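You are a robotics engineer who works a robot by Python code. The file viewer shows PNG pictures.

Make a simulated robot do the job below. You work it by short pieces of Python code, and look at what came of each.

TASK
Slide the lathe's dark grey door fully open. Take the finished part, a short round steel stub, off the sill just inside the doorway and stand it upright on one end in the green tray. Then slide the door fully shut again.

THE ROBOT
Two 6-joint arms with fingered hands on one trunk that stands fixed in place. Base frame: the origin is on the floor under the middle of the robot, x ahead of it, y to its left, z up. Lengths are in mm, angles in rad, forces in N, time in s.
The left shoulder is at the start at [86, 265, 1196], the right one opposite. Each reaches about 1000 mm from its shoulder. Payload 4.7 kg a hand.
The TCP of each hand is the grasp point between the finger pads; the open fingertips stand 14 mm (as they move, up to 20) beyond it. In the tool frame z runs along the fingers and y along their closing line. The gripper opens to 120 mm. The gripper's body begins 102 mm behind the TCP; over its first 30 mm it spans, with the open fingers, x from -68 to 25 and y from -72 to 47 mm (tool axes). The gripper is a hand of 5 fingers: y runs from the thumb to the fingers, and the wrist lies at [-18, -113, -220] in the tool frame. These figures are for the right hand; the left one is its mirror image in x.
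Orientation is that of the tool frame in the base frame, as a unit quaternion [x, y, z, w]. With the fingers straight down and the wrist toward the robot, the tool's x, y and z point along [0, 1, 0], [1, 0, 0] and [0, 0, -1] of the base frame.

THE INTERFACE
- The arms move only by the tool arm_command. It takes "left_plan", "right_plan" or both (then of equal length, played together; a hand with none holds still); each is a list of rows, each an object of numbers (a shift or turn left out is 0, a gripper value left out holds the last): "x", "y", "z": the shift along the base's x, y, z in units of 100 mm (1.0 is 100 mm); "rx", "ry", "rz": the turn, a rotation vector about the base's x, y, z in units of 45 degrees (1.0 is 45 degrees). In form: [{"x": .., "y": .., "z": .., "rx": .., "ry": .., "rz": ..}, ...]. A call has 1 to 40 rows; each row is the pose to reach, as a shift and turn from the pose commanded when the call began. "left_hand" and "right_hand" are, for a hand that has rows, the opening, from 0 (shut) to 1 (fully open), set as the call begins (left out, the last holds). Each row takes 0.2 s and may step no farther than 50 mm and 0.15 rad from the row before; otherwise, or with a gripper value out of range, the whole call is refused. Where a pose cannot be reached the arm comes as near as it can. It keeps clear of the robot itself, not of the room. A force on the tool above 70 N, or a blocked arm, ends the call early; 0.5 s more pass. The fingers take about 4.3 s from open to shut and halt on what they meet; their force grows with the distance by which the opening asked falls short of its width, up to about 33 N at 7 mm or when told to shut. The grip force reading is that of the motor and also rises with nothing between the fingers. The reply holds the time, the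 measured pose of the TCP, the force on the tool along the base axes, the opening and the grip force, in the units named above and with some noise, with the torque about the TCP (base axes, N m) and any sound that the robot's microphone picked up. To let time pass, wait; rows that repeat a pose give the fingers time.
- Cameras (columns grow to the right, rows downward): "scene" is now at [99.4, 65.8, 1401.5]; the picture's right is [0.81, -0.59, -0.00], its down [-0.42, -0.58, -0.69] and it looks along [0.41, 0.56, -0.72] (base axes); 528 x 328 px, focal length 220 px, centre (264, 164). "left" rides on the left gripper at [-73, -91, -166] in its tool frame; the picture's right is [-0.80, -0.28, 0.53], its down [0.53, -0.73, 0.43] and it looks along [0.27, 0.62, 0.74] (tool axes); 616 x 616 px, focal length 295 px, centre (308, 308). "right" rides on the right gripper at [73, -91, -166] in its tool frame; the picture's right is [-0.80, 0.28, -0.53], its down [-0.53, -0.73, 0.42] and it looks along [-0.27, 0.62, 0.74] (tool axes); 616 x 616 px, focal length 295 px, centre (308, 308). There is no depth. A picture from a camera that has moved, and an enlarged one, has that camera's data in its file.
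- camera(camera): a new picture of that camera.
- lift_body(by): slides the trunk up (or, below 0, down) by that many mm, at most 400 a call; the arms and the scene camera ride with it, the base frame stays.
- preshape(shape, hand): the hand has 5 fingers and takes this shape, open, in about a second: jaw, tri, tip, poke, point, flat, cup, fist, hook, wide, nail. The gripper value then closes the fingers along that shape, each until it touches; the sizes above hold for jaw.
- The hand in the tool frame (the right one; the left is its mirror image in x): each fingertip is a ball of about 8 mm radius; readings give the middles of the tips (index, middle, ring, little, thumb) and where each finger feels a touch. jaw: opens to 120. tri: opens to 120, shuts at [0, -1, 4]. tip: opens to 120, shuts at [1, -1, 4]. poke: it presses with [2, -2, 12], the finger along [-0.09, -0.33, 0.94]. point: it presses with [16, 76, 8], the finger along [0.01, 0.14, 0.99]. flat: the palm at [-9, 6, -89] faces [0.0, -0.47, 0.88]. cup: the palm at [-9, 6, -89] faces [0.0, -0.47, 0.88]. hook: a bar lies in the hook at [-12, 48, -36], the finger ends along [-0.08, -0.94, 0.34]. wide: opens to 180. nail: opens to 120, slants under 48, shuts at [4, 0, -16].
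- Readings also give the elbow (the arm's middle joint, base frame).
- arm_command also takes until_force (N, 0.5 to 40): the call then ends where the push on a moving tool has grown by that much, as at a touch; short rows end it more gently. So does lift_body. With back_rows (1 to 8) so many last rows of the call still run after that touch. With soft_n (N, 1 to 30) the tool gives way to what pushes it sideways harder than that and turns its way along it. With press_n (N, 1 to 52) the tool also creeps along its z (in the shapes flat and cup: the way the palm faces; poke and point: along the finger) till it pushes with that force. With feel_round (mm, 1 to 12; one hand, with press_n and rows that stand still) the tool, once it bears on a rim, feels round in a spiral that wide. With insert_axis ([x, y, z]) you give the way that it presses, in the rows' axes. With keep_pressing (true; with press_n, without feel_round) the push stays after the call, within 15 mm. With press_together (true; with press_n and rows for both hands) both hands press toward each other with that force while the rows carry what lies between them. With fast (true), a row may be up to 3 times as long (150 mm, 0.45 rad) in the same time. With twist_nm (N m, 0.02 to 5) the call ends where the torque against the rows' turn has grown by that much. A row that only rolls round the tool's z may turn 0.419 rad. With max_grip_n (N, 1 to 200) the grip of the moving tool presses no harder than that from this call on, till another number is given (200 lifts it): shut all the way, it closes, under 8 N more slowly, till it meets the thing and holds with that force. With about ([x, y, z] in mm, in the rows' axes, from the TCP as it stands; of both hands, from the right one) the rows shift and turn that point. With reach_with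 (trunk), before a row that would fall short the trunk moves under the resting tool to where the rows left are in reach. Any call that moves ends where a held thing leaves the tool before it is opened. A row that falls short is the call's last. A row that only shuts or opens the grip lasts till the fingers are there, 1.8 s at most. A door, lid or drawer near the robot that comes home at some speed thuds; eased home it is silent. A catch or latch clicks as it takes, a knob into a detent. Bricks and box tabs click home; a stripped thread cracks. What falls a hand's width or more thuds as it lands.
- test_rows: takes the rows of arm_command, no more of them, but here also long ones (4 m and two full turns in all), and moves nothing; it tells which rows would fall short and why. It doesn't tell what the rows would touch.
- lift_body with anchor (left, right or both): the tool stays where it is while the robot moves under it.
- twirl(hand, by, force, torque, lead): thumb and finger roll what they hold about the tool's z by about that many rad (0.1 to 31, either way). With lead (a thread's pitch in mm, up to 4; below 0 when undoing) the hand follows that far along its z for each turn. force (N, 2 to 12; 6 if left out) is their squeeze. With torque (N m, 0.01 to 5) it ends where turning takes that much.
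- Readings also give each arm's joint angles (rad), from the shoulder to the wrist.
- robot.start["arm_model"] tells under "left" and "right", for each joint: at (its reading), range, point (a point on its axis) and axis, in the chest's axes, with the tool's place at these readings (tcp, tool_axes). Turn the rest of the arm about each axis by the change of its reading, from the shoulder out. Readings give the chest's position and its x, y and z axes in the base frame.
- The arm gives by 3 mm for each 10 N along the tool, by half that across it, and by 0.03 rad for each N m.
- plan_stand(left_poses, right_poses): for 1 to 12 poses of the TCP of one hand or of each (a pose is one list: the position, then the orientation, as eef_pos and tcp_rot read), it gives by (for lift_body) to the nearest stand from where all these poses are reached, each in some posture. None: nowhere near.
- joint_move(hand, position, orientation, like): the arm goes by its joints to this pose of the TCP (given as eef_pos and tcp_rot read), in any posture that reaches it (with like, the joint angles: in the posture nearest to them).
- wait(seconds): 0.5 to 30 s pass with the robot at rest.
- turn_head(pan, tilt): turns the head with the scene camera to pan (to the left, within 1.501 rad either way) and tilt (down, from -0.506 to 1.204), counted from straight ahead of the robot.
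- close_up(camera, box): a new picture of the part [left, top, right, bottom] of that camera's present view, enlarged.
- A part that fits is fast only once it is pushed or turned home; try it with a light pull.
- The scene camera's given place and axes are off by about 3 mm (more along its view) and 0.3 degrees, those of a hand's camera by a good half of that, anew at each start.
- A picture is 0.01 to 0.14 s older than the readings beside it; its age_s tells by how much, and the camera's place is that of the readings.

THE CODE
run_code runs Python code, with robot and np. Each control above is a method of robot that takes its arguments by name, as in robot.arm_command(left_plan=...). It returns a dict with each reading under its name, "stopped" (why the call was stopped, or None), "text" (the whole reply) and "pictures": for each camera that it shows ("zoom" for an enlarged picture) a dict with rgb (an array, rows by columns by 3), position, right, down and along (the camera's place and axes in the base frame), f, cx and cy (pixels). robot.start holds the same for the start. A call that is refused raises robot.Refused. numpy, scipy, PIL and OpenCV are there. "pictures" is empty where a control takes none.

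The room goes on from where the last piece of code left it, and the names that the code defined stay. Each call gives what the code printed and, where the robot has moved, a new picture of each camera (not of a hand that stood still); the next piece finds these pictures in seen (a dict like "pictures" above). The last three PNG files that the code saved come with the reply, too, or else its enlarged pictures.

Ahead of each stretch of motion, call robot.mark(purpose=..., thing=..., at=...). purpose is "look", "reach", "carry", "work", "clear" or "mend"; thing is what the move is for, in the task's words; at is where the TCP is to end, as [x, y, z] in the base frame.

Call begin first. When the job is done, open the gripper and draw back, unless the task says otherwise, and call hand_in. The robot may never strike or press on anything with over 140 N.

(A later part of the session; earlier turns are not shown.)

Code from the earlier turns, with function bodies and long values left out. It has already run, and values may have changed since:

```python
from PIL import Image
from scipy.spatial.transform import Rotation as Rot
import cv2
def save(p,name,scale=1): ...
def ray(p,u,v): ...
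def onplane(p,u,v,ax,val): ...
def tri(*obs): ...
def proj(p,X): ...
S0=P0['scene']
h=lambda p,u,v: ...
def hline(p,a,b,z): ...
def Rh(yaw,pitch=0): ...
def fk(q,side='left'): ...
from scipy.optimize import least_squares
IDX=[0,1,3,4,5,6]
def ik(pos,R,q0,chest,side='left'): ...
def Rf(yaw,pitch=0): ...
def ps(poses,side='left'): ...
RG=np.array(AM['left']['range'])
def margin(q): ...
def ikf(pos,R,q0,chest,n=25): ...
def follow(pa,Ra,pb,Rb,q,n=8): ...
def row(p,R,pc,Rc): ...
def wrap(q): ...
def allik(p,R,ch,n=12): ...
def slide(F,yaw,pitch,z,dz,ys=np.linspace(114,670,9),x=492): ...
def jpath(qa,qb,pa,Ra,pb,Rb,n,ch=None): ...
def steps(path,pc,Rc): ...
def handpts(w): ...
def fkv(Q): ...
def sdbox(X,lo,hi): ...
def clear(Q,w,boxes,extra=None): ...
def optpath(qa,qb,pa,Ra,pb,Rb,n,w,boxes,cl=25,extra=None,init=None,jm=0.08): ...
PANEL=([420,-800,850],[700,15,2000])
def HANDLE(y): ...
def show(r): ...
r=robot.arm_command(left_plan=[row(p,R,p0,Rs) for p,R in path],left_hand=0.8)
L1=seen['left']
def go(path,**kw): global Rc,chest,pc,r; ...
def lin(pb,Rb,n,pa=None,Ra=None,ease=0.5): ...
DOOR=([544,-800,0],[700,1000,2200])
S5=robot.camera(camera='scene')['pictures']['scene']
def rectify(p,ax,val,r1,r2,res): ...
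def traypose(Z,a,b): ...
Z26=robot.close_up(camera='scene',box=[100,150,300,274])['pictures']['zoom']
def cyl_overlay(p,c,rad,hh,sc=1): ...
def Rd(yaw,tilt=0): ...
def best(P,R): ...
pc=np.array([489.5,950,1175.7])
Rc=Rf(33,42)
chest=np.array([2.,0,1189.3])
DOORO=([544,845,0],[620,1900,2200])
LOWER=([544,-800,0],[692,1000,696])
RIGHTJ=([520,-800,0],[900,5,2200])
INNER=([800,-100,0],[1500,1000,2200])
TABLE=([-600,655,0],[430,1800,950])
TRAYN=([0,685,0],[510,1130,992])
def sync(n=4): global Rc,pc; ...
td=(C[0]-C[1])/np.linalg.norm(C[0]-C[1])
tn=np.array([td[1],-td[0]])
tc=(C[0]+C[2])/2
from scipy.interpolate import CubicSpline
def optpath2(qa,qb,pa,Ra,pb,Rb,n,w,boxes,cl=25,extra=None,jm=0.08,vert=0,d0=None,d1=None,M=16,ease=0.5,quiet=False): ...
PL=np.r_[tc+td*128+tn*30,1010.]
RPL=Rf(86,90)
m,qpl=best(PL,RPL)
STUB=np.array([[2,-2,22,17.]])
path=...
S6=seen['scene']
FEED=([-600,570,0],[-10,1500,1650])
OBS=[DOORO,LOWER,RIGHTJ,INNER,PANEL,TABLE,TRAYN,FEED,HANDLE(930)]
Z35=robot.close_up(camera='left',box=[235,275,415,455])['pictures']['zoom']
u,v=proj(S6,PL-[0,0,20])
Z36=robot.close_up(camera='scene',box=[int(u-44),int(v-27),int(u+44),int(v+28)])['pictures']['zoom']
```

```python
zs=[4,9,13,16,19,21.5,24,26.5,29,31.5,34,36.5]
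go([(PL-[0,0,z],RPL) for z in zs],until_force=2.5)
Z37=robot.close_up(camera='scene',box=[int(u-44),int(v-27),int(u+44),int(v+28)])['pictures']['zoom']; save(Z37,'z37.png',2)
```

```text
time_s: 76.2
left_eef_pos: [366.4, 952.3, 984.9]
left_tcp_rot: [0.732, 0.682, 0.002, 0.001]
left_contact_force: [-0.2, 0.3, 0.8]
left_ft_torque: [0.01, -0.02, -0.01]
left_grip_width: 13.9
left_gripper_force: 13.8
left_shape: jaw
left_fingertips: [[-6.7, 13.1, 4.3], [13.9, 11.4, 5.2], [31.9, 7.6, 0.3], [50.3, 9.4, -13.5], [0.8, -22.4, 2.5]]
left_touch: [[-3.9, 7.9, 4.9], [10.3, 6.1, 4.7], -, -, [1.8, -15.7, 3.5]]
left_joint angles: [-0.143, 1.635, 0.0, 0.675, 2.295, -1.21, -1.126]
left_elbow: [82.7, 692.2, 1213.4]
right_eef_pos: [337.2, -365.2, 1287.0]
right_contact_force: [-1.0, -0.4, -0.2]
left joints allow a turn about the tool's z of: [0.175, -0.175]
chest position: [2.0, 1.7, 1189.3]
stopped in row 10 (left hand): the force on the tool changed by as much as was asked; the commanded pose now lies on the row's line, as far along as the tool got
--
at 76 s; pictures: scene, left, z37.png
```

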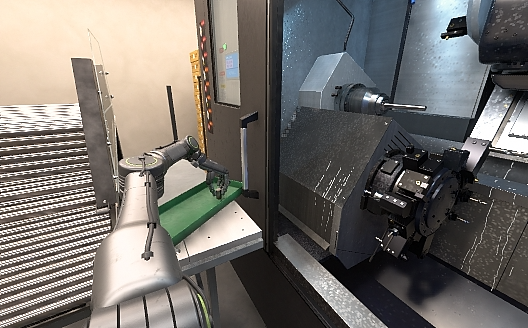

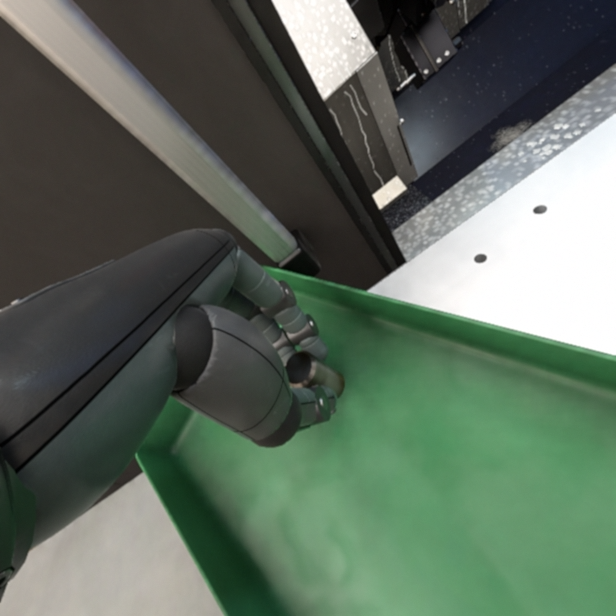

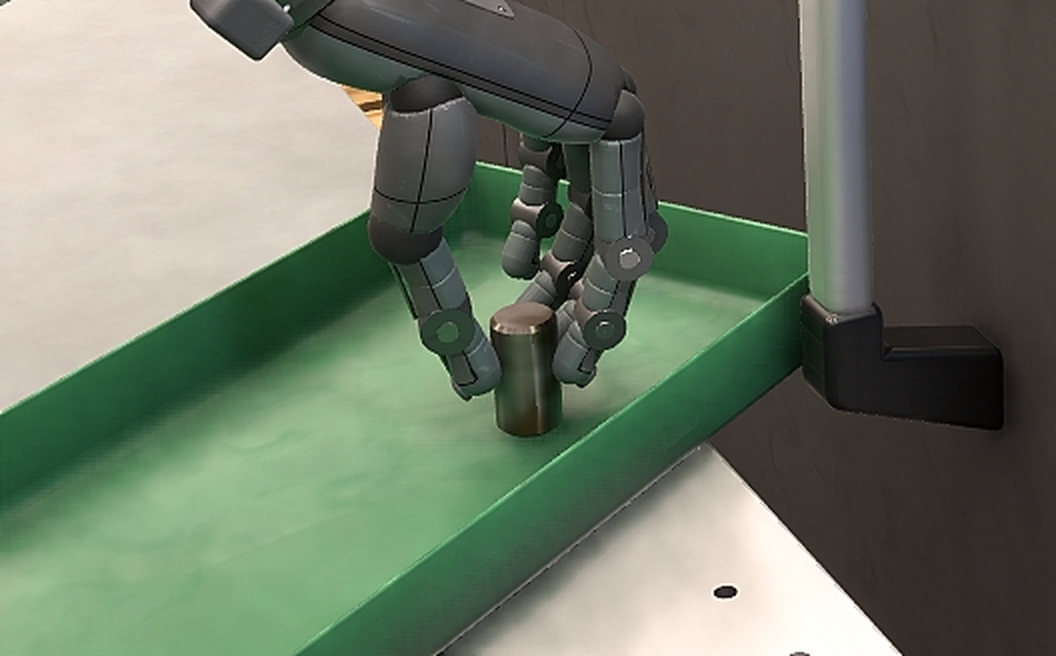

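```python
L10=seen['left'];pc=np.array([PL[0],PL[1],985.3]);Rc=RPL
save(L10,'l10.png',2)
im=np.array(Image.open('l10.png'))
for x,y in [(473,919),(473,941),(495,919),(495,941)]:
    a=proj(L10,[x,y,985])*2;b=proj(L10,[x,y,1200])*2;cv2.line(im,tuple(a.astype(int)),tuple(b.astype(int)),(255,0,0),1)
Image.fromarray(im).save('l10.png')
def yawat(y): return float(np.interp(y,[100,560,600,640,690,720,750,775,800,825,860,900,935],[-37,-37,-36,-32.5,-24.5,-19,-12.5,-7,-2,3,11,20,29]))
def hpose(yb,depth=8):
    yw=yawat(yb+depth*np.sin(np.radians(yawat(yb))));a=np.radians(yw)
    return np.array([485+depth*np.cos(a),yb+depth*np.sin(a),1176.]),Rf(yw,42)
q=np.array([0.32,1.68,0,0.59,2.29,-1.4,-2.2]);o=[]
for yb in np.linspace(930,105,34):
    q,e=ikf(*hpose(yb),q,chest);o.append(round(float(margin(q)),2) if e<0.003 else None)
print(o)
PH,RHH=hpose(930);print(PH)
PRE2=np.array([449,914,1168.]);RPRE2=Rf(23,45);qp2,e=ikf(PRE2,RPRE2,np.array([0.21,1.7,0,0.57,2.4,-1.58,-2.3]),chest);print(qp2,e)
UP=pc+[0,0,32];qup,e=ikf(UP,RPL,np.array(r['left_joint angles']),chest)
STB=([350,938,900],[380,968,998])
path,Qs=optpath2(qup,qp2,UP,RPL,PRE2,RPRE2,12,60,[DOORO,HANDLE(930),FEED,TRAYN,STB],cl=25,d0=[0,0,1],M=10,ease=0.3)
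full=[(pc,Rc),(pc+[0,0,7],Rc),(pc+[0,0,19],Rc),(UP,Rc)]+path+lin(PH,RHH,4,PRE2,RPRE2,ease=0.2)
print(steps(full,pc,Rc));print(robot.test_rows(left_plan=[row(p,R,pc,Rc) for p,R in full])['text'])
```

```text
[0.49, 0.45, 0.41, 0.37, 0.33, 0.31, 0.29, 0.25, 0.21, 0.18, 0.17, 0.17, 0.19, 0.23, 0.22, 0.18, 0.15, 0.14, 0.14, 0.17, 0.22, 0.28, 0.35, 0.43, 0.46, 0.41, 0.37, 0.33, 0.3, 0.27, 0.25, 0.23, 0.21, 0.21]
[ 492.019  933.838 1176.   ]
[ 0.128  1.742  0.     0.6    2.507 -1.521 -2.305] 4.8974078538605865e-05
[ 366.  952. 1028.] [-0.07  1.67  0.61  2.28 -1.31 -1.21] clr 21.0 4 tilt 2 elbow [  95.  692. 1229.]
[ 365.  950. 1039.] [-0.06  1.68  0.59  2.31 -1.35 -1.32] clr 31.0 15 tilt 5 elbow [  96.  691. 1234.]
[ 364.  947. 1052.] [-0.05  1.69  0.57  2.34 -1.4  -1.45] clr 32.0 15 tilt 8 elbow [  97.  691. 1239.]
[ 363.  941. 1065.] [-0.05  1.7   0.56  2.38 -1.46 -1.58] clr 27.0 14 tilt 11 elbow [  98.  690. 1245.]
[ 363.  934. 1080.] [-0.04  1.72  0.55  2.41 -1.52 -1.71] clr 26.0 14 tilt 14 elbow [  99.  689. 1251.]
[ 367.  926. 1094.] [-0.03  1.73  0.55  2.44 -1.57 -1.83] clr 25.0 14 tilt 18 elbow [ 100.  688. 1258.]
[ 377.  918. 1108.] [-0.01  1.74  0.56  2.46 -1.6  -1.95] clr 25.0 14 tilt 22 elbow [ 102.  687. 1263.]
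[ 390.  911. 1122.] [ 0.01  1.75  0.58  2.47 -1.61 -2.05] clr 28.0 3 tilt 27 elbow [ 104.  686. 1267.]
[ 406.  907. 1135.] [ 0.04  1.75  0.59  2.48 -1.61 -2.13] clr 25.0 3 tilt 31 elbow [ 106.  685. 1270.]
[ 421.  906. 1148.] [ 0.07  1.75  0.6   2.49 -1.59 -2.21] clr 25.0 3 tilt 36 elbow [ 108.  685. 1271.]
[ 436.  908. 1159.] [ 0.1   1.75  0.61  2.5  -1.56 -2.26] clr 24.0 3 tilt 41 elbow [ 110.  685. 1270.]
[ 449.  914. 1168.] [ 0.13  1.74  0.6   2.51 -1.52 -2.3 ] clr 19.0 2 tilt 45 elbow [ 112.  685. 1267.]
steps (np.float64(20.833283693710417), 0.14584736461784237)
(np.float64(20.833283693710417), 0.14584736461784237)
every row is in reach
left fingertips at the last pose, as now bent (base frame): [[498.0, 922.0, 1167.0], [510.0, 931.0, 1182.0], [515.0, 939.0, 1199.0], [518.0, 938.0, 1222.0], [485.0, 955.0, 1174.0]]
at 76 s; pictures: scene, l10.png
```

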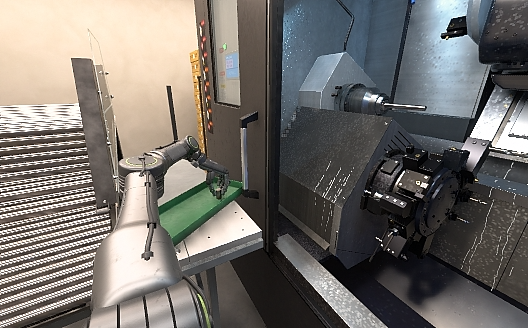

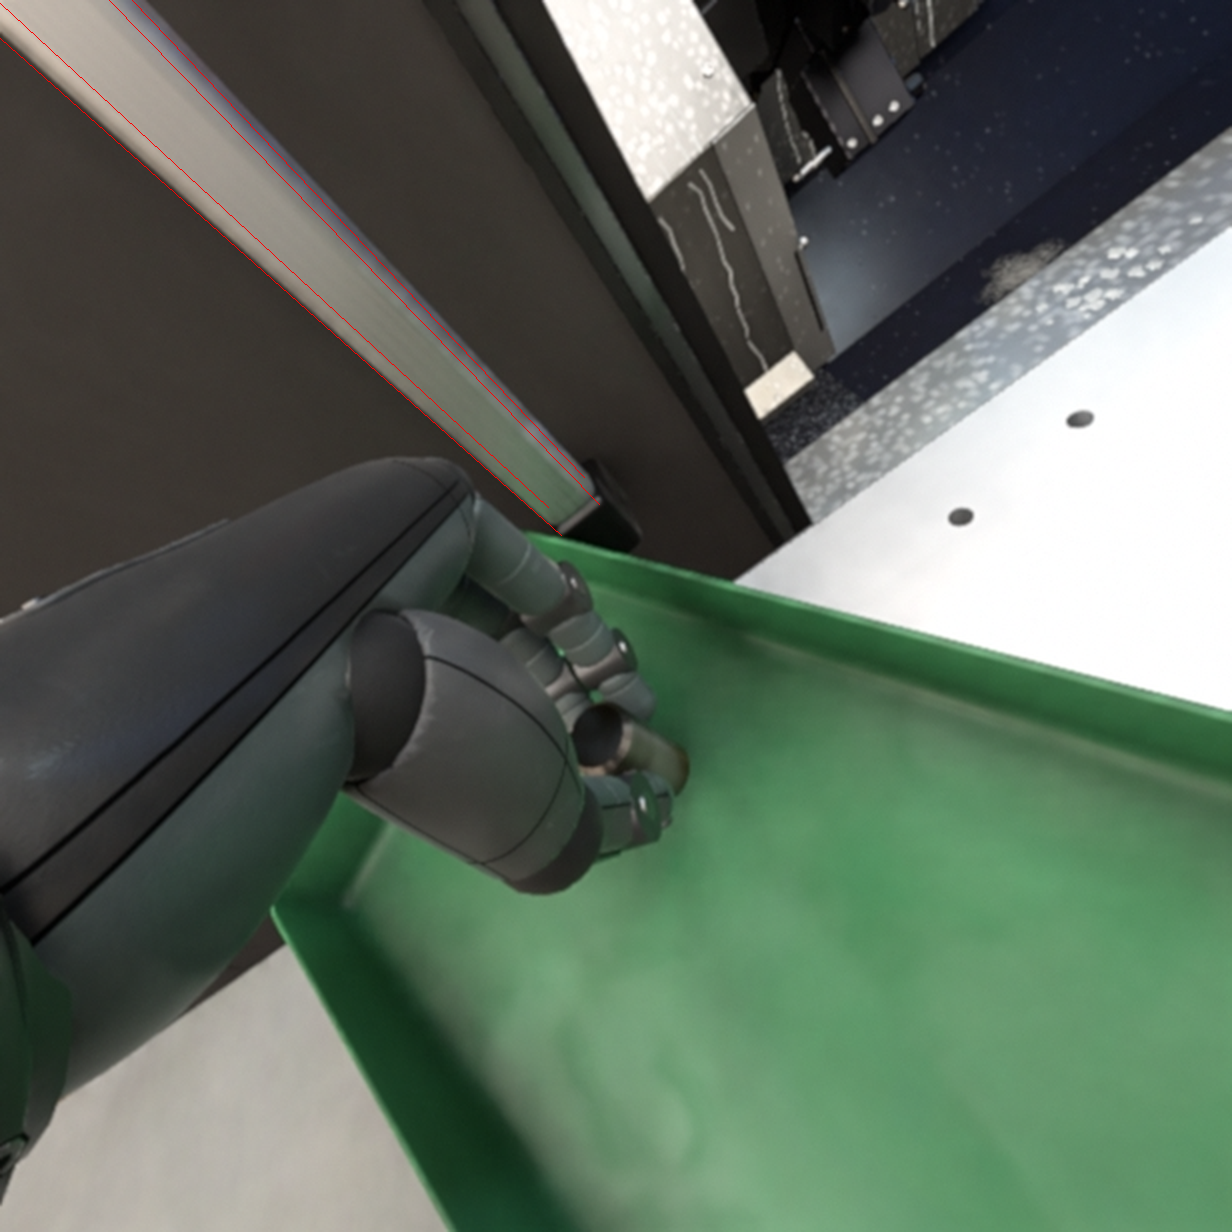

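```python
PH,RHH=hpose(930,5.5)
robot.mark(purpose='clear',thing='finished part, the steel stub',at=UP.tolist())
go([(pc,Rc)],left_hand=0.43)
robot.mark(purpose='reach',thing="handle of the lathe's dark grey door",at=PH.tolist())
go(full[1:4]+path+lin(PH,RHH,4,PRE2,RPRE2,ease=0.2))
Z38=robot.close_up(camera='scene',box=[170,100,290,215])['pictures']['zoom']; save(Z38,'z38.png',2)
```

```text
time_s: 77.8
left_eef_pos: [366.6, 951.3, 985.5]
left_tcp_rot: [0.732, 0.682, 0.002, 0.0]
left_contact_force: [0.1, -0.1, -1.1]
left_mean force: [0.16, 0.23, 0.04]
left_ft_torque: [0.01, 0.01, -0.02]
left_grip_width: 49.9
left_gripper_force: 0.1
left_shape: jaw
left_fingertips: [[-8.1, 34.1, 4.8], [13.8, 34.3, 4.7], [31.7, 35.1, 0.7], [50.3, 36.1, -14.1], [-0.2, -35.7, 4.9]]
left_joint angles: [-0.143, 1.635, 0.0, 0.674, 2.297, -1.211, -1.127]
left_elbow: [82.7, 692.2, 1213.4]
right_eef_pos: [337.3, -365.3, 1287.1]
right_contact_force: [-0.1, -0.4, 0.2]
left joints allow a turn about the tool's z of: [0.175, -0.175]
chest position: [2.1, 1.6, 1189.3]
--
time_s: 82.1
left_eef_pos: [491.3, 932.6, 1175.6]
left_tcp_rot: [0.888, 0.221, 0.393, -0.096]
left_contact_force: [-0.4, -0.9, -0.8]
left_ft_torque: [0.02, 0.02, -0.01]
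left_grip_width: 50.4
left_gripper_force: 0.2
left_shape: jaw
left_fingertips: [[-8.1, 34.1, 4.8], [13.8, 34.3, 4.7], [31.7, 35.1, 0.7], [50.3, 36.1, -14.1], [0.1, -34.5, 3.8]]
left_joint angles: [0.471, 1.651, 0.0, 0.527, 2.171, -1.508, -2.222]
left_elbow: [151.7, 685.6, 1252.4]
right_eef_pos: [337.3, -365.2, 1287.1]
right_contact_force: [-0.5, -0.5, -0.2]
left joints allow a turn about the tool's z of: [0.175, -0.175]
chest position: [2.6, 1.5, 1189.3]
--
at 82 s; pictures: scene, left, z38.png
```

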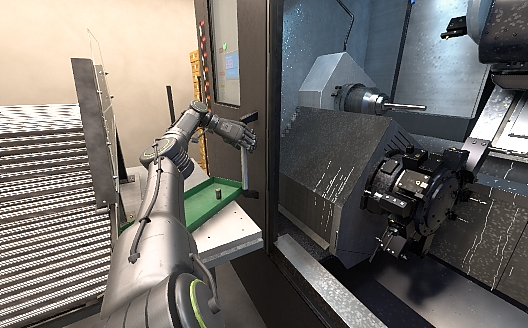

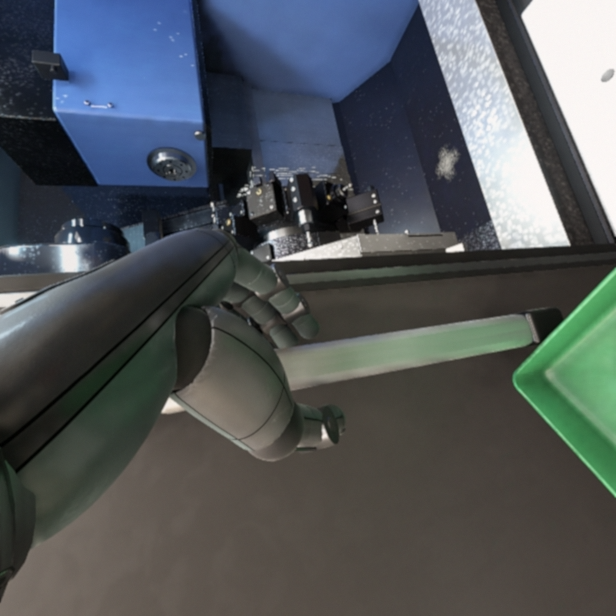

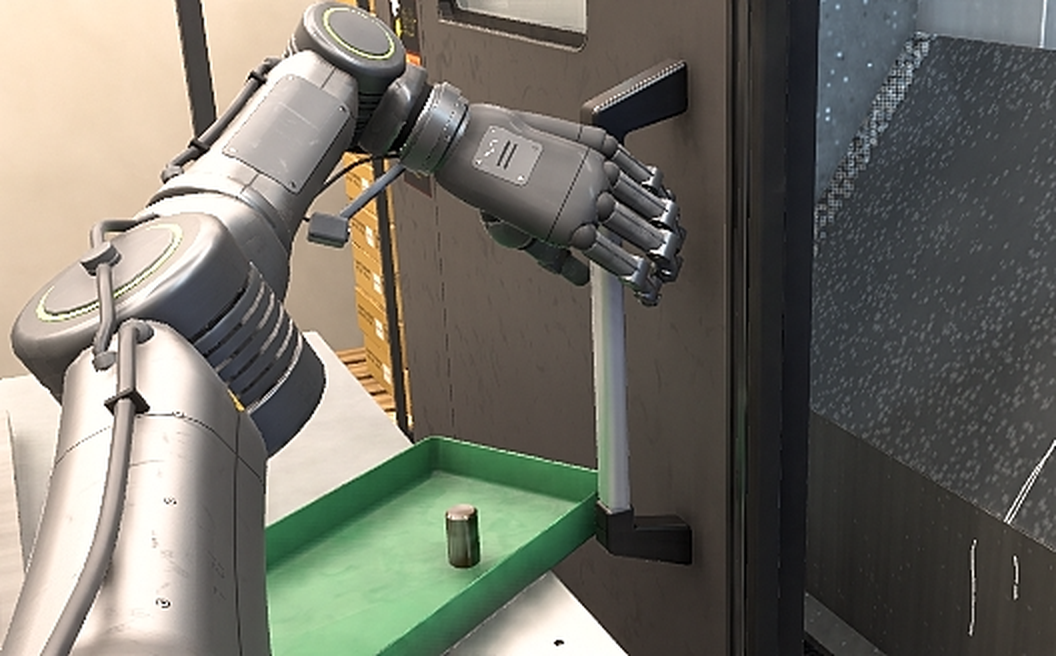

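```python
go([(pc,Rc)],left_hand=0.0,max_grip_n=20)
def slidepath(y0,y1,n,d0,d1,ease=0.7):
    u=np.linspace(0,1,n+1)[1:];sv=(1-ease)*u+ease*(3*u*u-2*u**3)
    return [hpose(y0+(y1-y0)*s,d0+(d1-d0)*s) for s in sv]
path=slidepath(930,590,24,5.5,8);print(steps(path,pc,Rc))
tt=robot.test_rows(left_plan=[row(p,R,pc,Rc) for p,R in path])['text'];print(tt)
if tt.startswith('every'):
    robot.mark(purpose='work',thing="lathe's dark grey door",at=hpose(113)[0].tolist())
    go(path)
```

```text
time_s: 84.4
left_eef_pos: [490.5, 934.8, 1175.7]
left_tcp_rot: [0.887, 0.222, 0.393, -0.096]
left_contact_force: [0.5, 5.2, -0.2]
left_mean force: [0.13, 0.86, 0.23]
left_ft_torque: [-0.02, 0.01, -0.01]
left_grip_width: 14.7
left_gripper_force: 19.0
left_shape: jaw
left_fingertips: [[-7.4, 23.2, 5.6], [13.1, 5.8, 3.2], [31.6, 10.1, -0.5], [50.7, 12.3, -14.0], [-0.5, -16.4, 2.9]]
left_touch: [[-8.6, 17.0, 2.4], [8.9, 1.8, -1.3], -, -, [-2.1, -11.4, -1.4]]
left_joint angles: [0.478, 1.651, 0.0, 0.52, 2.166, -1.511, -2.224]
left_elbow: [151.8, 684.4, 1250.5]
right_eef_pos: [338.9, -363.3, 1287.4]
right_contact_force: [-0.3, -0.1, -0.4]
left joints allow a turn about the tool's z of: [0.175, -0.175]
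chest position: [2.0, 2.5, 1188.3]
--
(np.float64(19.617979094314403), 0.07465001884206257)
every row is in reach
left fingertips at the last pose, as now bent (base frame): [[478.0, 568.0, 1167.0], [497.0, 575.0, 1183.0], [503.0, 564.0, 1199.0], [504.0, 561.0, 1222.0], [504.0, 598.0, 1173.0]]
time_s: 89.8
left_eef_pos: [497.4, 589.7, 1174.3]
left_tcp_rot: [0.868, -0.287, 0.386, 0.125]
left_contact_force: [11.4, 10.2, -0.1]
left_ft_torque: [0.08, -0.18, -0.19]
left_grip_width: 14.3
left_gripper_force: 19.2
left_shape: jaw
left_fingertips: [[-5.3, 12.4, 2.8], [12.3, 2.5, 1.6], [32.2, 10.5, -0.5], [51.6, 12.7, -14.8], [0.2, -15.5, 1.3]]
left_touch: [[-9.4, 7.9, 0.2], -, -, [59.8, 18.0, -76.7], [-3.4, -18.3, -18.8]]
left_joint angles: [0.3, 1.66, 0.0, 1.337, 2.627, -1.735, -2.4]
left_elbow: [133.3, 688.7, 1240.5]
right_eef_pos: [339.3, -363.4, 1286.8]
right_contact_force: [0.5, 0.0, 0.1]
left joints allow a turn about the tool's z of: [0.873, -0.175]
chest position: [4.7, 2.7, 1189.0]
--
at 90 s; pictures: scene, left
```

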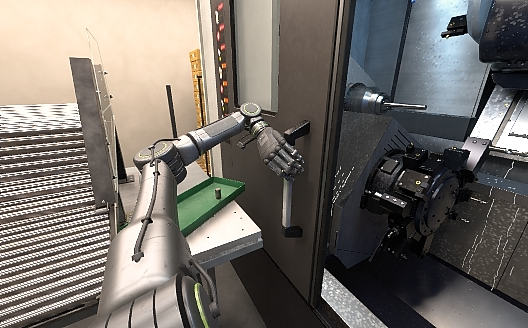

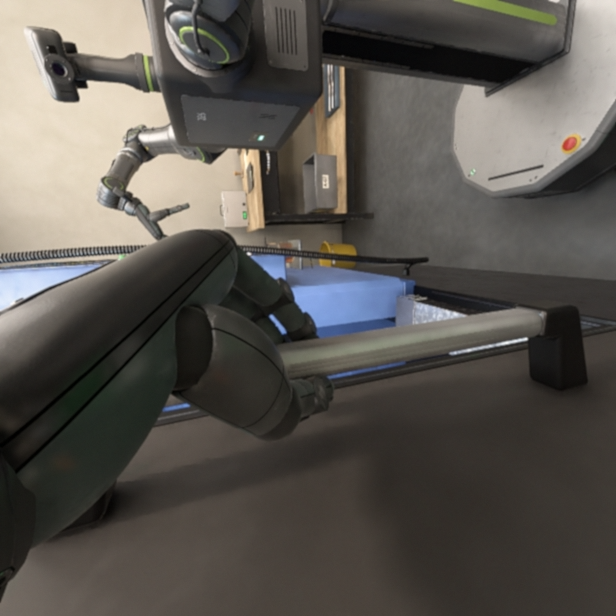

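```python
RH=Rf(-37,42)
go(lin(np.array([493,122,1176.]),RH,22,ease=0.85),max_grip_n=30)
if r['stopped'] is None:
    go(lin(np.array([493,78,1176.]),RH,14,ease=0),until_force=12)
```

```text
time_s: 94.8
left_eef_pos: [497.7, 123.8, 1174.2]
left_tcp_rot: [0.864, -0.293, 0.39, 0.126]
left_contact_force: [10.8, 8.8, 0.0]
left_ft_torque: [0.2, -0.51, -0.32]
left_grip_width: 12.9
left_gripper_force: 30.0
left_shape: jaw
left_fingertips: [[-6.1, 13.3, 3.3], [13.0, 0.2, -0.4], [32.2, 10.5, -0.5], [51.6, 12.7, -14.8], [-1.9, -13.4, 0.7]]
left_touch: [[-8.7, 8.2, -0.1], [8.0, 4.1, -8.4], -, [58.8, 19.4, -77.8], [-1.4, -17.2, -21.2]]
left_joint angles: [0.972, 0.649, 0.0, 2.3, 1.745, -1.623, -0.929]
left_elbow: [439.1, 464.4, 1050.8]
right_eef_pos: [337.7, -364.6, 1285.8]
right_contact_force: [1.2, 0.0, 0.4]
left joints allow a turn about the tool's z of: [0.524, -0.698]
chest position: [4.4, 1.8, 1188.1]
--
time_s: 97.4
left_eef_pos: [499.4, 102.4, 1174.0]
left_tcp_rot: [0.861, -0.298, 0.392, 0.124]
left_contact_force: [5.9, 10.5, 0.6]
left_ft_torque: [0.21, -0.44, -0.21]
left_grip_width: 12.8
left_gripper_force: 30.4
left_shape: jaw
left_fingertips: [[-6.1, 13.3, 3.3], [13.0, 0.2, -0.4], [32.2, 10.5, -0.5], [50.9, 11.9, -14.4], [-2.5, -11.8, 2.1]]
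left_touch: [[-9.5, 8.8, 0.0], [7.9, 5.8, -8.6], -, [58.8, 19.1, -76.9], [-2.0, -17.0, -21.3]]
left_joint angles: [0.997, 0.559, 0.0, 2.3, 1.688, -1.688, -0.906]
left_elbow: [452.7, 423.4, 1041.2]
right_eef_pos: [335.9, -365.2, 1286.1]
right_contact_force: [-0.1, 0.1, 0.5]
left joints allow a turn about the tool's z of: [0.349, -0.698]
chest position: [3.8, -0.4, 1188.3]
heard: thud
stopped in row 10 (left hand): the force on the tool changed by as much as was asked; the commanded pose now lies on the row's line, as far along as the tool got
--
at 97 s; pictures: scene, left
```

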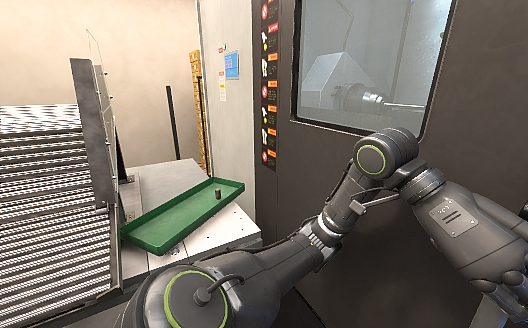

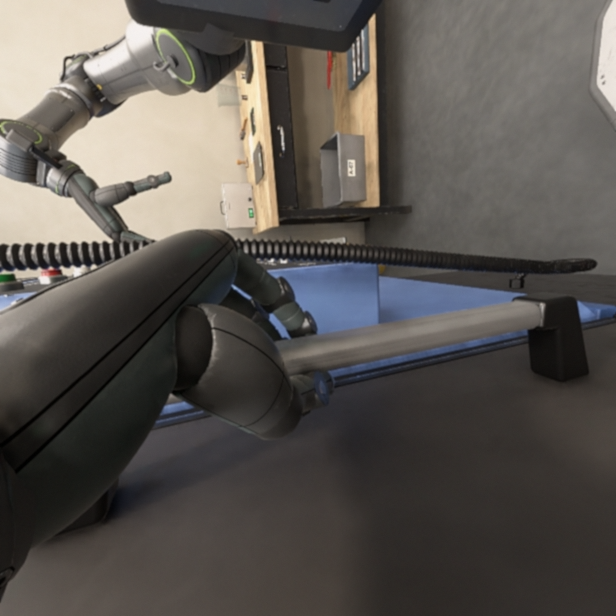

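```python
S7=seen['scene'];L11=seen['left']
a=rectify(S0,0,546,(1000,600),(1300,1000),0.66);b=rectify(S7,0,546,(1000,600),(1300,1000),0.66)
Image.fromarray(np.vstack([a,b])).save('c.png')
print('foot now',onplane(L11,561,380,0,543),'start',onplane(L1,497,396,0,543))
# tray: start pose and now
tc0=np.array([263.5,802.]);th1=33.9
def wall(s,f,side=1):
    th=np.radians(th1*(1-f));c=tc+(tc0-tc)*f;d=np.array([np.cos(th),np.sin(th)]);n=np.array([d[1],-d[0]])
    return np.r_[c+d*s+n*96*side,980],np.degrees(th)
for s in (60,100,140,180):
  for pt in (45,60,75,90,105):
    o=[]
    for f in (0,.25,.5,.75,1):
        P,yw=wall(s,f);m,q=best(P,Rf(yw,pt))
        o.append('     -      ' if m is None else '%5.2f ez%4d'%(m,fkv(q[None,IDX])[2][0,2,2]))
    print(s,pt,wall(s,0)[0].round(),wall(s,1)[0].round(),*o)
```

```text
foot now [543.    125.643 962.605] start [543.    127.275 959.463]
60 45 [346. 859. 980.] [324. 706. 980.]      -            -            -            -            -      
60 60 [346. 859. 980.] [324. 706. 980.]      -            -            -            -            -      
60 75 [346. 859. 980.] [324. 706. 980.]      -            -            -            -            -      
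60 90 [346. 859. 980.] [324. 706. 980.]  0.24 ez1189  0.34 ez1218  0.34 ez1260      -            -      
60 105 [346. 859. 980.] [324. 706. 980.]      -       -0.13 ez1162 -0.05 ez1164  0.02 ez1180  0.09 ez1199
100 45 [380. 881. 980.] [364. 706. 980.]      -            -            -            -            -      
100 60 [380. 881. 980.] [364. 706. 980.]      -            -            -            -            -      
100 75 [380. 881. 980.] [364. 706. 980.]  0.46 ez1211  0.24 ez1252      -            -            -      
100 90 [380. 881. 980.] [364. 706. 980.]      -        0.13 ez1172  0.22 ez1188  0.30 ez1212  0.38 ez1243
100 105 [380. 881. 980.] [364. 706. 980.]      -            -       -0.18 ez1149 -0.12 ez1144 -0.07 ez1149
140 45 [413. 904. 980.] [404. 706. 980.]      -            -            -            -            -      
140 60 [413. 904. 980.] [404. 706. 980.]  0.21 ez1224 -0.07 ez1271      -            -            -      
140 75 [413. 904. 980.] [404. 706. 980.]  0.31 ez1176  0.42 ez1185  0.50 ez1210  0.36 ez1246  0.15 ez1304
140 90 [413. 904. 980.] [404. 706. 980.]      -            -        0.06 ez1157  0.13 ez1162  0.19 ez1174
140 105 [413. 904. 980.] [404. 706. 980.]      -            -            -       -0.23 ez1133 -0.19 ez1122
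180 45 [446. 926. 980.] [444. 706. 980.]  0.03 ez1210 -0.18 ez1322  0.01 ez1314      -            -      
180 60 [446. 926. 980.] [444. 706. 980.]  0.58 ez1171  0.45 ez1191  0.29 ez1222  0.11 ez1262      -      
180 75 [446. 926. 980.] [444. 706. 980.]      -        0.23 ez1168  0.33 ez1165  0.40 ez1179  0.46 ez1197
180 90 [446. 926. 980.] [444. 706. 980.]      -            -       -0.05 ez1170  0.00 ez1141  0.05 ez1138
180 105 [446. 926. 980.] [444. 706. 980.]      -            -            -       -0.27 ez1153 -0.27 ez1113
at 97 s; pictures: c.png
```

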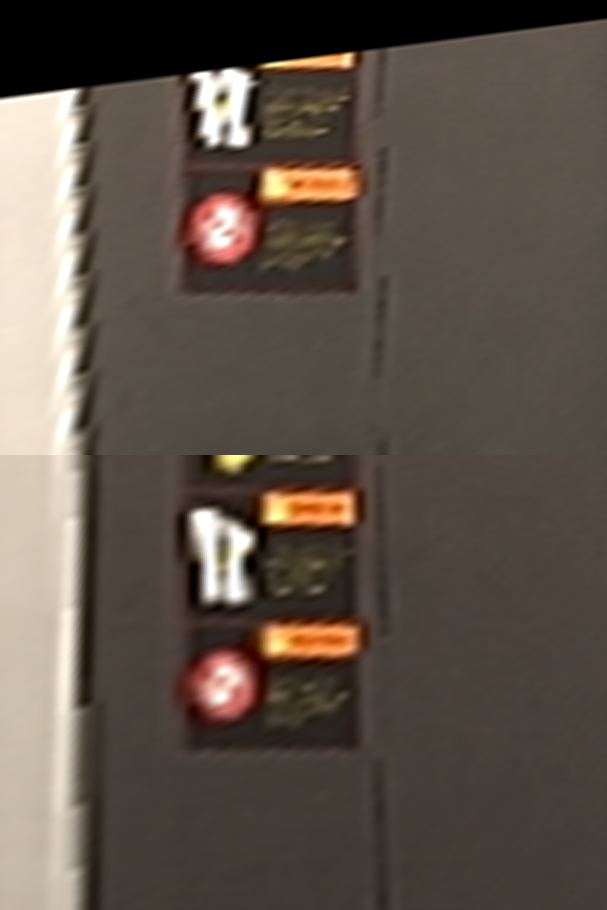

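```python
robot.mark(purpose='clear',thing="lathe's dark grey door",at=[452,140,1178])
go([(pc,Rc)],left_hand=0.55)
pc=np.array(r['left_eef_pos']);Rc=Rot.from_quat(r['left_tcp_rot'])
for s,pt in [(170,66),(170,69),(170,72),(176,66),(176,69)]:
    print(s,pt,[None if (m:=best(wall(s,f)[0]+[0,0,dz],Rf(wall(s,f)[1],pt))[0]) is None else round(float(m),2) for f,dz in ((0,50),(0,-6),(.25,-6),(.5,-6),(.75,-6),(1,-6),(1,80))])
SW,PT=174,68
W0,yw0=wall(SW,0);RW0=Rf(yw0,PT);WA=W0+[0,0,42]
OUT=np.array([452,136,1177.]);qo,e=ikf(OUT,RH,np.array(r['left_joint angles']),chest)
m,qw=best(WA,RW0)
path,Qs=optpath2(qo,qw,OUT,RH,WA,RW0,24,66,[DOOR,HANDLE(113),PANEL,FEED,TRAYN,TABLE,STB],cl=35,d0=[-0.3,0.95,0],d1=[0,0.6,-0.8],ease=0.6)
full=lin(OUT,RH,4,ease=0.0)+path
print(steps(full,pc,Rc));print(robot.test_rows(left_plan=[row(p,R,pc,Rc) for p,R in full+[(wall(SW,f)[0]-[0,0,6],Rf(wall(SW,f)[1],PT)) for f in np.linspace(0,1,9)]])['text'])
```

```text
time_s: 100.8
left_eef_pos: [499.6, 105.3, 1173.9]
left_tcp_rot: [0.863, -0.295, 0.391, 0.125]
left_contact_force: [-1.0, 0.2, -0.7]
left_mean force: [-0.11, 1.26, 0.0]
left_ft_torque: [0.02, -0.14, 0.07]
left_grip_width: 66.0
left_gripper_force: 0.1
left_shape: jaw
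left_fingertips: [[-8.1, 42.0, 4.9], [13.3, 41.0, 4.3], [32.9, 42.8, 1.5], [50.3, 43.2, -14.0], [-0.2, -42.7, 3.8]]
left_joint angles: [0.991, 0.567, 0.0, 2.299, 1.688, -1.681, -0.902]
left_elbow: [451.8, 430.0, 1042.1]
right_eef_pos: [336.2, -366.8, 1285.9]
right_contact_force: [0.1, 0.1, 0.1]
left joints allow a turn about the tool's z of: [0.349, -0.698]
chest position: [3.0, -0.7, 1188.0]
--
170 66 [0.38, 0.46, 0.56, 0.44, 0.3, 0.14, None]
170 69 [0.23, 0.28, 0.47, 0.55, 0.42, 0.31, None]
170 72 [None, None, 0.37, 0.46, 0.53, 0.43, None]
176 66 [0.34, 0.38, 0.53, 0.49, 0.36, 0.24, None]
176 69 [None, None, 0.44, 0.52, 0.47, 0.37, None]
[ 447.  149. 1177.] [ 0.95  0.81  2.4   1.88 -1.51 -0.87] clr 26.0 2 tilt 46 elbow [ 410.  520. 1080.]
[ 441.  167. 1177.] [ 0.95  0.87  2.38  1.95 -1.51 -0.89] clr 32.0 2 tilt 44 elbow [ 399.  539. 1094.]
[ 437.  189. 1177.] [ 0.94  0.95  2.36  2.02 -1.52 -0.93] clr 37.0 2 tilt 42 elbow [ 383.  561. 1109.]
[ 434.  216. 1176.] [ 0.92  1.03  2.33  2.08 -1.53 -0.97] clr 49.0 3 tilt 39 elbow [ 362.  585. 1124.]
[ 433.  247. 1176.] [ 0.89  1.12  2.28  2.15 -1.55 -1.02] clr 68.0 14 tilt 35 elbow [ 335.  608. 1140.]
[ 433.  282. 1175.] [ 0.85  1.21  2.23  2.21 -1.58 -1.09] clr 71.0 11 tilt 32 elbow [ 306.  630. 1157.]
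[ 435.  321. 1174.] [ 0.8   1.3   2.16  2.25 -1.61 -1.16] clr 65.0 11 tilt 28 elbow [ 274.  649. 1174.]
[ 437.  364. 1173.] [ 0.74  1.39  2.08  2.28 -1.65 -1.24] clr 57.0 11 tilt 25 elbow [ 242.  663. 1191.]
[ 440.  408. 1172.] [ 0.68  1.48  1.99  2.3  -1.69 -1.32] clr 50.0 11 tilt 22 elbow [ 212.  673. 1209.]
[ 443.  455. 1170.] [ 0.61  1.55  1.89  2.31 -1.74 -1.41] clr 43.0 11 tilt 19 elbow [ 187.  679. 1225.]
[ 445.  503. 1168.] [ 0.54  1.61  1.78  2.31 -1.78 -1.51] clr 37.0 11 tilt 17 elbow [ 167.  682. 1239.]
[ 447.  552. 1164.] [ 0.48  1.65  1.65  2.29 -1.82 -1.6 ] clr 35.0 11 tilt 16 elbow [ 153.  684. 1249.]
[ 449.  600. 1158.] [ 0.43  1.67  1.52  2.27 -1.86 -1.7 ] clr 36.0 11 tilt 15 elbow [ 145.  684. 1254.]
[ 449.  648. 1151.] [ 0.4   1.67  1.38  2.23 -1.89 -1.79] clr 42.0 11 tilt 15 elbow [ 141.  685. 1254.]
[ 449.  693. 1143.] [ 0.38  1.67  1.23  2.2  -1.91 -1.87] clr 50.0 3 tilt 16 elbow [ 140.  685. 1250.]
[ 448.  736. 1133.] [ 0.38  1.65  1.09  2.15 -1.92 -1.95] clr 48.0 14 tilt 18 elbow [ 142.  686. 1244.]
[ 446.  775. 1122.] [ 0.39  1.63  0.95  2.1  -1.92 -2.02] clr 46.0 14 tilt 19 elbow [ 146.  686. 1238.]
[ 444.  810. 1109.] [ 0.41  1.61  0.82  2.05 -1.91 -2.07] clr 43.0 14 tilt 21 elbow [ 153.  686. 1230.]
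[ 443.  841. 1095.] [ 0.44  1.59  0.7   1.99 -1.88 -2.12] clr 41.0 14 tilt 23 elbow [ 160.  685. 1224.]
[ 441.  867. 1081.] [ 0.48  1.56  0.59  1.93 -1.86 -2.14] clr 38.0 14 tilt 24 elbow [ 169.  684. 1218.]
[ 441.  888. 1065.] [ 0.53  1.54  0.49  1.87 -1.82 -2.15] clr 35.0 14 tilt 24 elbow [ 179.  682. 1214.]
[ 440.  903. 1049.] [ 0.57  1.52  0.4   1.82 -1.78 -2.15] clr 31.0 14 tilt 24 elbow [ 188.  680. 1210.]
[ 440.  915. 1035.] [ 0.6   1.5   0.33  1.77 -1.75 -2.14] clr 25.0 0 tilt 23 elbow [ 197.  677. 1207.]
[ 441.  923. 1022.] [ 0.63  1.48  0.27  1.73 -1.72 -2.12] clr 13.0 0 tilt 22 elbow [ 205.  675. 1206.]
steps (np.float64(48.85976602145797), 0.09639879110677425)
(np.float64(48.85976602145797), 0.09639879110677425)
every row is in reach
left fingertips at the last pose, as now bent (base frame): [[430.0, 660.0, 967.0], [449.0, 662.0, 975.0], [466.0, 661.0, 986.0], [477.0, 659.0, 1006.0], [437.0, 745.0, 970.0]]
at 101 s; pictures: scene, left
```

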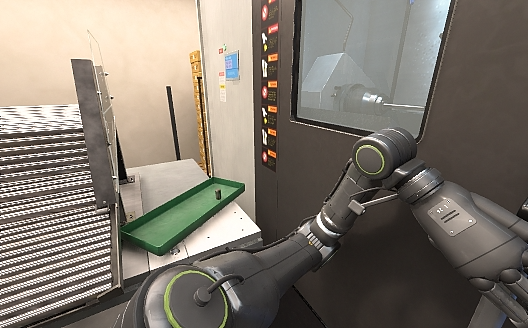

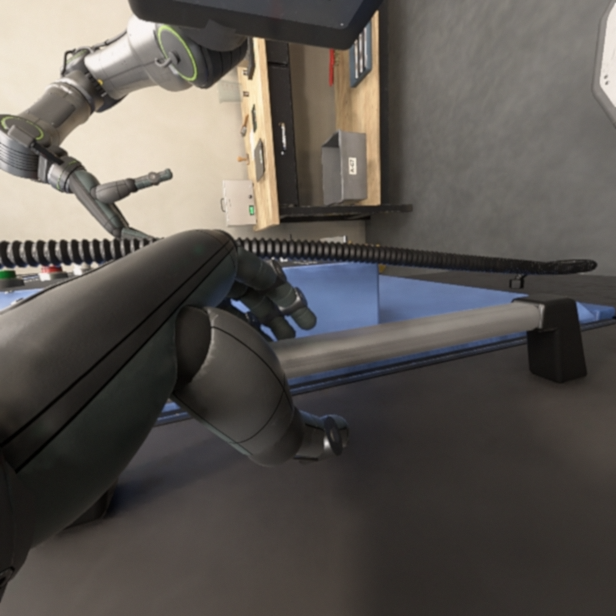

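```python
SW,PT=174,66
W0,yw0=wall(SW,0);RW0=Rf(yw0,PT);WA=W0+[0,0,42]
m,qw=best(WA,RW0)
path,Qs=optpath2(qo,qw,OUT,RH,WA,RW0,26,66,[DOOR,HANDLE(113),PANEL,FEED,TRAYN,TABLE,STB],cl=38,d0=[-0.3,0.95,0],d1=[0,0.6,-0.8],ease=0.6,quiet=True)
print(clear(Qs,66,[DOOR,HANDLE(113),PANEL,FEED,TRAYN,TABLE,STB]).min(1).round())
full=lin(OUT,RH,4,ease=0.0)+path
tt=robot.test_rows(left_plan=[row(p,R,pc,Rc) for p,R in full+[(wall(SW,f)[0]-[0,0,6],Rf(wall(SW,f)[1],PT)) for f in np.linspace(0,1,9)]])['text'];print(tt)
if tt.startswith('every'):
    robot.mark(purpose='mend',thing='green tray',at=(W0-[0,0,6]).tolist())
    go(full)
    L12=robot.camera(camera='left')['pictures']['left'];save(L12,'l12.png',2)
    im=np.array(Image.open('l12.png'))
    a=proj(L12,np.r_[wall(0,0)[0][:2],990])*2;b=proj(L12,np.r_[wall(240,0)[0][:2],990])*2;cv2.line(im,tuple(a.astype(int)),tuple(b.astype(int)),(255,0,0),1)
    Image.fromarray(im).save('l12.png')
```

```text
steps (np.float64(44.718619544559175), 0.08873168135533993)
[22. 26. 31. 36. 45. 61. 73. 67. 61. 54. 48. 43. 39. 38. 40. 46. 52. 50.
 49. 47. 45. 43. 40. 37. 33. 24. 13.]
every row is in reach
left fingertips at the last pose, as now bent (base frame): [[431.0, 660.0, 967.0], [449.0, 662.0, 976.0], [466.0, 661.0, 987.0], [476.0, 659.0, 1008.0], [437.0, 745.0, 970.0]]
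time_s: 108.2
left_eef_pos: [437.8, 919.8, 1021.9]
left_tcp_rot: [0.936, 0.285, 0.198, -0.061]
left_contact_force: [0.5, -0.7, 1.1]
left_ft_torque: [0.02, 0.01, 0.02]
left_grip_width: 65.9
left_gripper_force: 0.0
left_shape: jaw
left_fingertips: [[-8.1, 42.0, 4.9], [13.3, 41.0, 4.3], [32.9, 42.8, 1.5], [50.3, 43.2, -14.0], [-0.2, -42.7, 3.8]]
left_joint angles: [0.33, 1.541, 0.0, 0.527, 2.037, -1.59, -2.018]
left_elbow: [153.1, 687.1, 1193.5]
right_eef_pos: [337.8, -364.9, 1287.3]
right_contact_force: [0.4, 0.7, 0.8]
left joints allow a turn about the tool's z of: [0.175, -0.349]
chest position: [1.3, 2.0, 1188.7]
--
at 108 s; pictures: scene, left, l12.png
```

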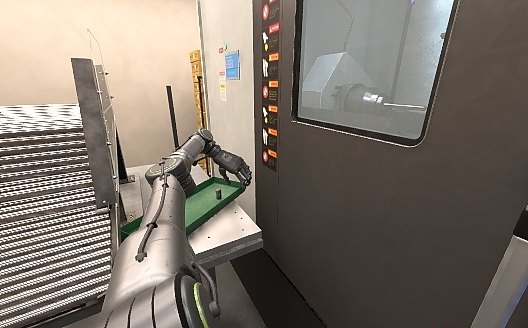

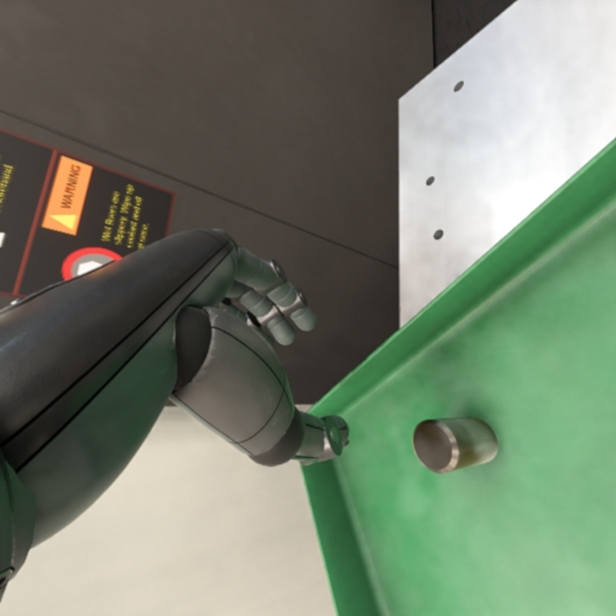

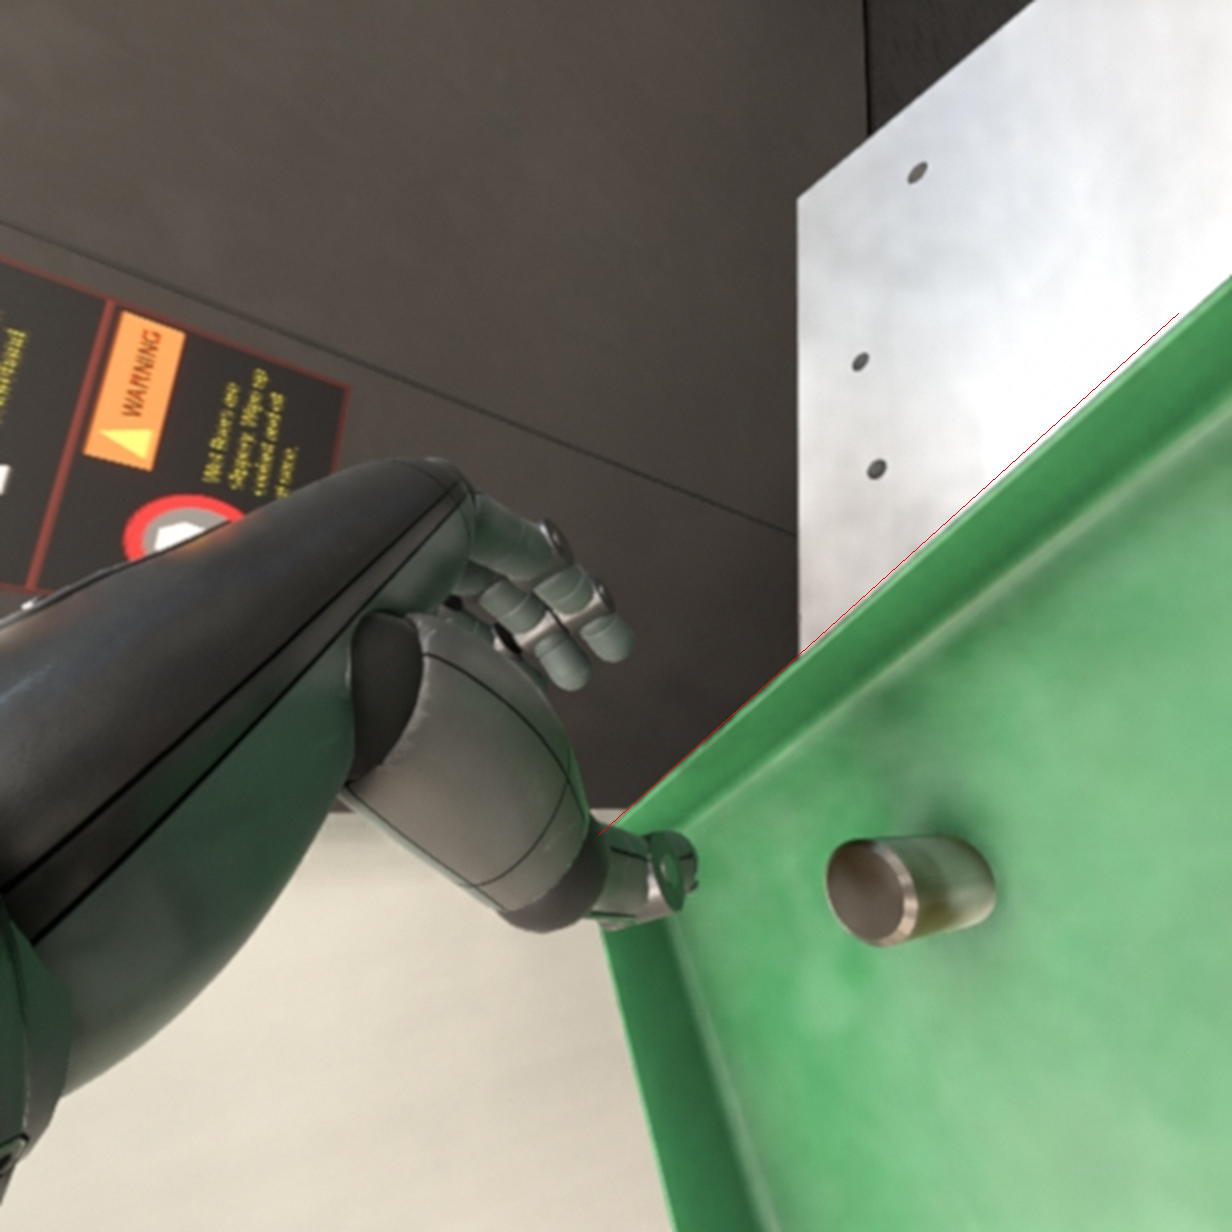

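```python
pc=np.array(r['left_eef_pos']);Rc=Rot.from_quat(r['left_tcp_rot'])
WG=W0-[0,0,5]
go(lin(WG,RW0,6),left_hand=0.2)
if r['stopped'] is None: go([(pc,Rc)],left_hand=0.0,max_grip_n=20)
u,v=proj(S7,WG)
Z39=robot.close_up(camera='scene',box=[int(u-50),int(v-31),int(u+38),int(v+24)])['pictures']['zoom']; save(Z39,'z39.png',2)
```

```text
time_s: 110.2
left_eef_pos: [440.7, 921.1, 975.3]
left_tcp_rot: [0.936, 0.285, 0.198, -0.061]
left_contact_force: [-0.6, 0.7, 0.8]
left_ft_torque: [0.01, 0.0, 0.01]
left_grip_width: 22.7
left_gripper_force: 0.1
left_shape: jaw
left_fingertips: [[-6.4, 19.4, 4.1], [12.8, 19.6, 5.4], [32.3, 20.6, 0.9], [49.5, 23.9, -14.6], [0.3, -20.5, 5.0]]
left_joint angles: [0.318, 1.482, 0.0, 0.501, 2.018, -1.552, -2.072]
left_elbow: [160.0, 686.9, 1168.5]
right_eef_pos: [337.7, -364.9, 1287.3]
right_contact_force: [-0.3, -0.3, 0.1]
left joints allow a turn about the tool's z of: [0.0, -0.524]
chest position: [1.2, 2.1, 1188.7]
--
time_s: 111.8
left_eef_pos: [441.9, 920.8, 975.7]
left_tcp_rot: [0.936, 0.285, 0.199, -0.06]
left_contact_force: [1.8, -1.1, 1.0]
left_mean force: [0.75, -1.04, 0.11]
left_ft_torque: [0.01, -0.01, -0.14]
left_grip_width: 0.0
left_gripper_force: 19.9
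left_shape: jaw
left_fingertips: [[-6.3, 7.0, 4.8], [13.1, 8.1, 4.1], [32.2, 9.5, -0.1], [50.3, 4.1, -14.3], [0.4, -7.4, 3.3]]
left_touch: [[-5.7, 2.3, 5.3], [13.0, 1.5, 5.5], [32.5, 1.9, -0.1], -, [0.1, -1.7, 3.1]]
left_joint angles: [0.318, 1.48, 0.0, 0.499, 2.018, -1.553, -2.075]
left_elbow: [161.7, 685.8, 1170.0]
right_eef_pos: [337.9, -364.9, 1287.2]
right_contact_force: [-0.1, -0.5, 0.0]
left joints allow a turn about the tool's z of: [0.0, -0.524]
chest position: [1.7, 1.8, 1188.7]
--
at 112 s; pictures: scene, left, z39.png
```

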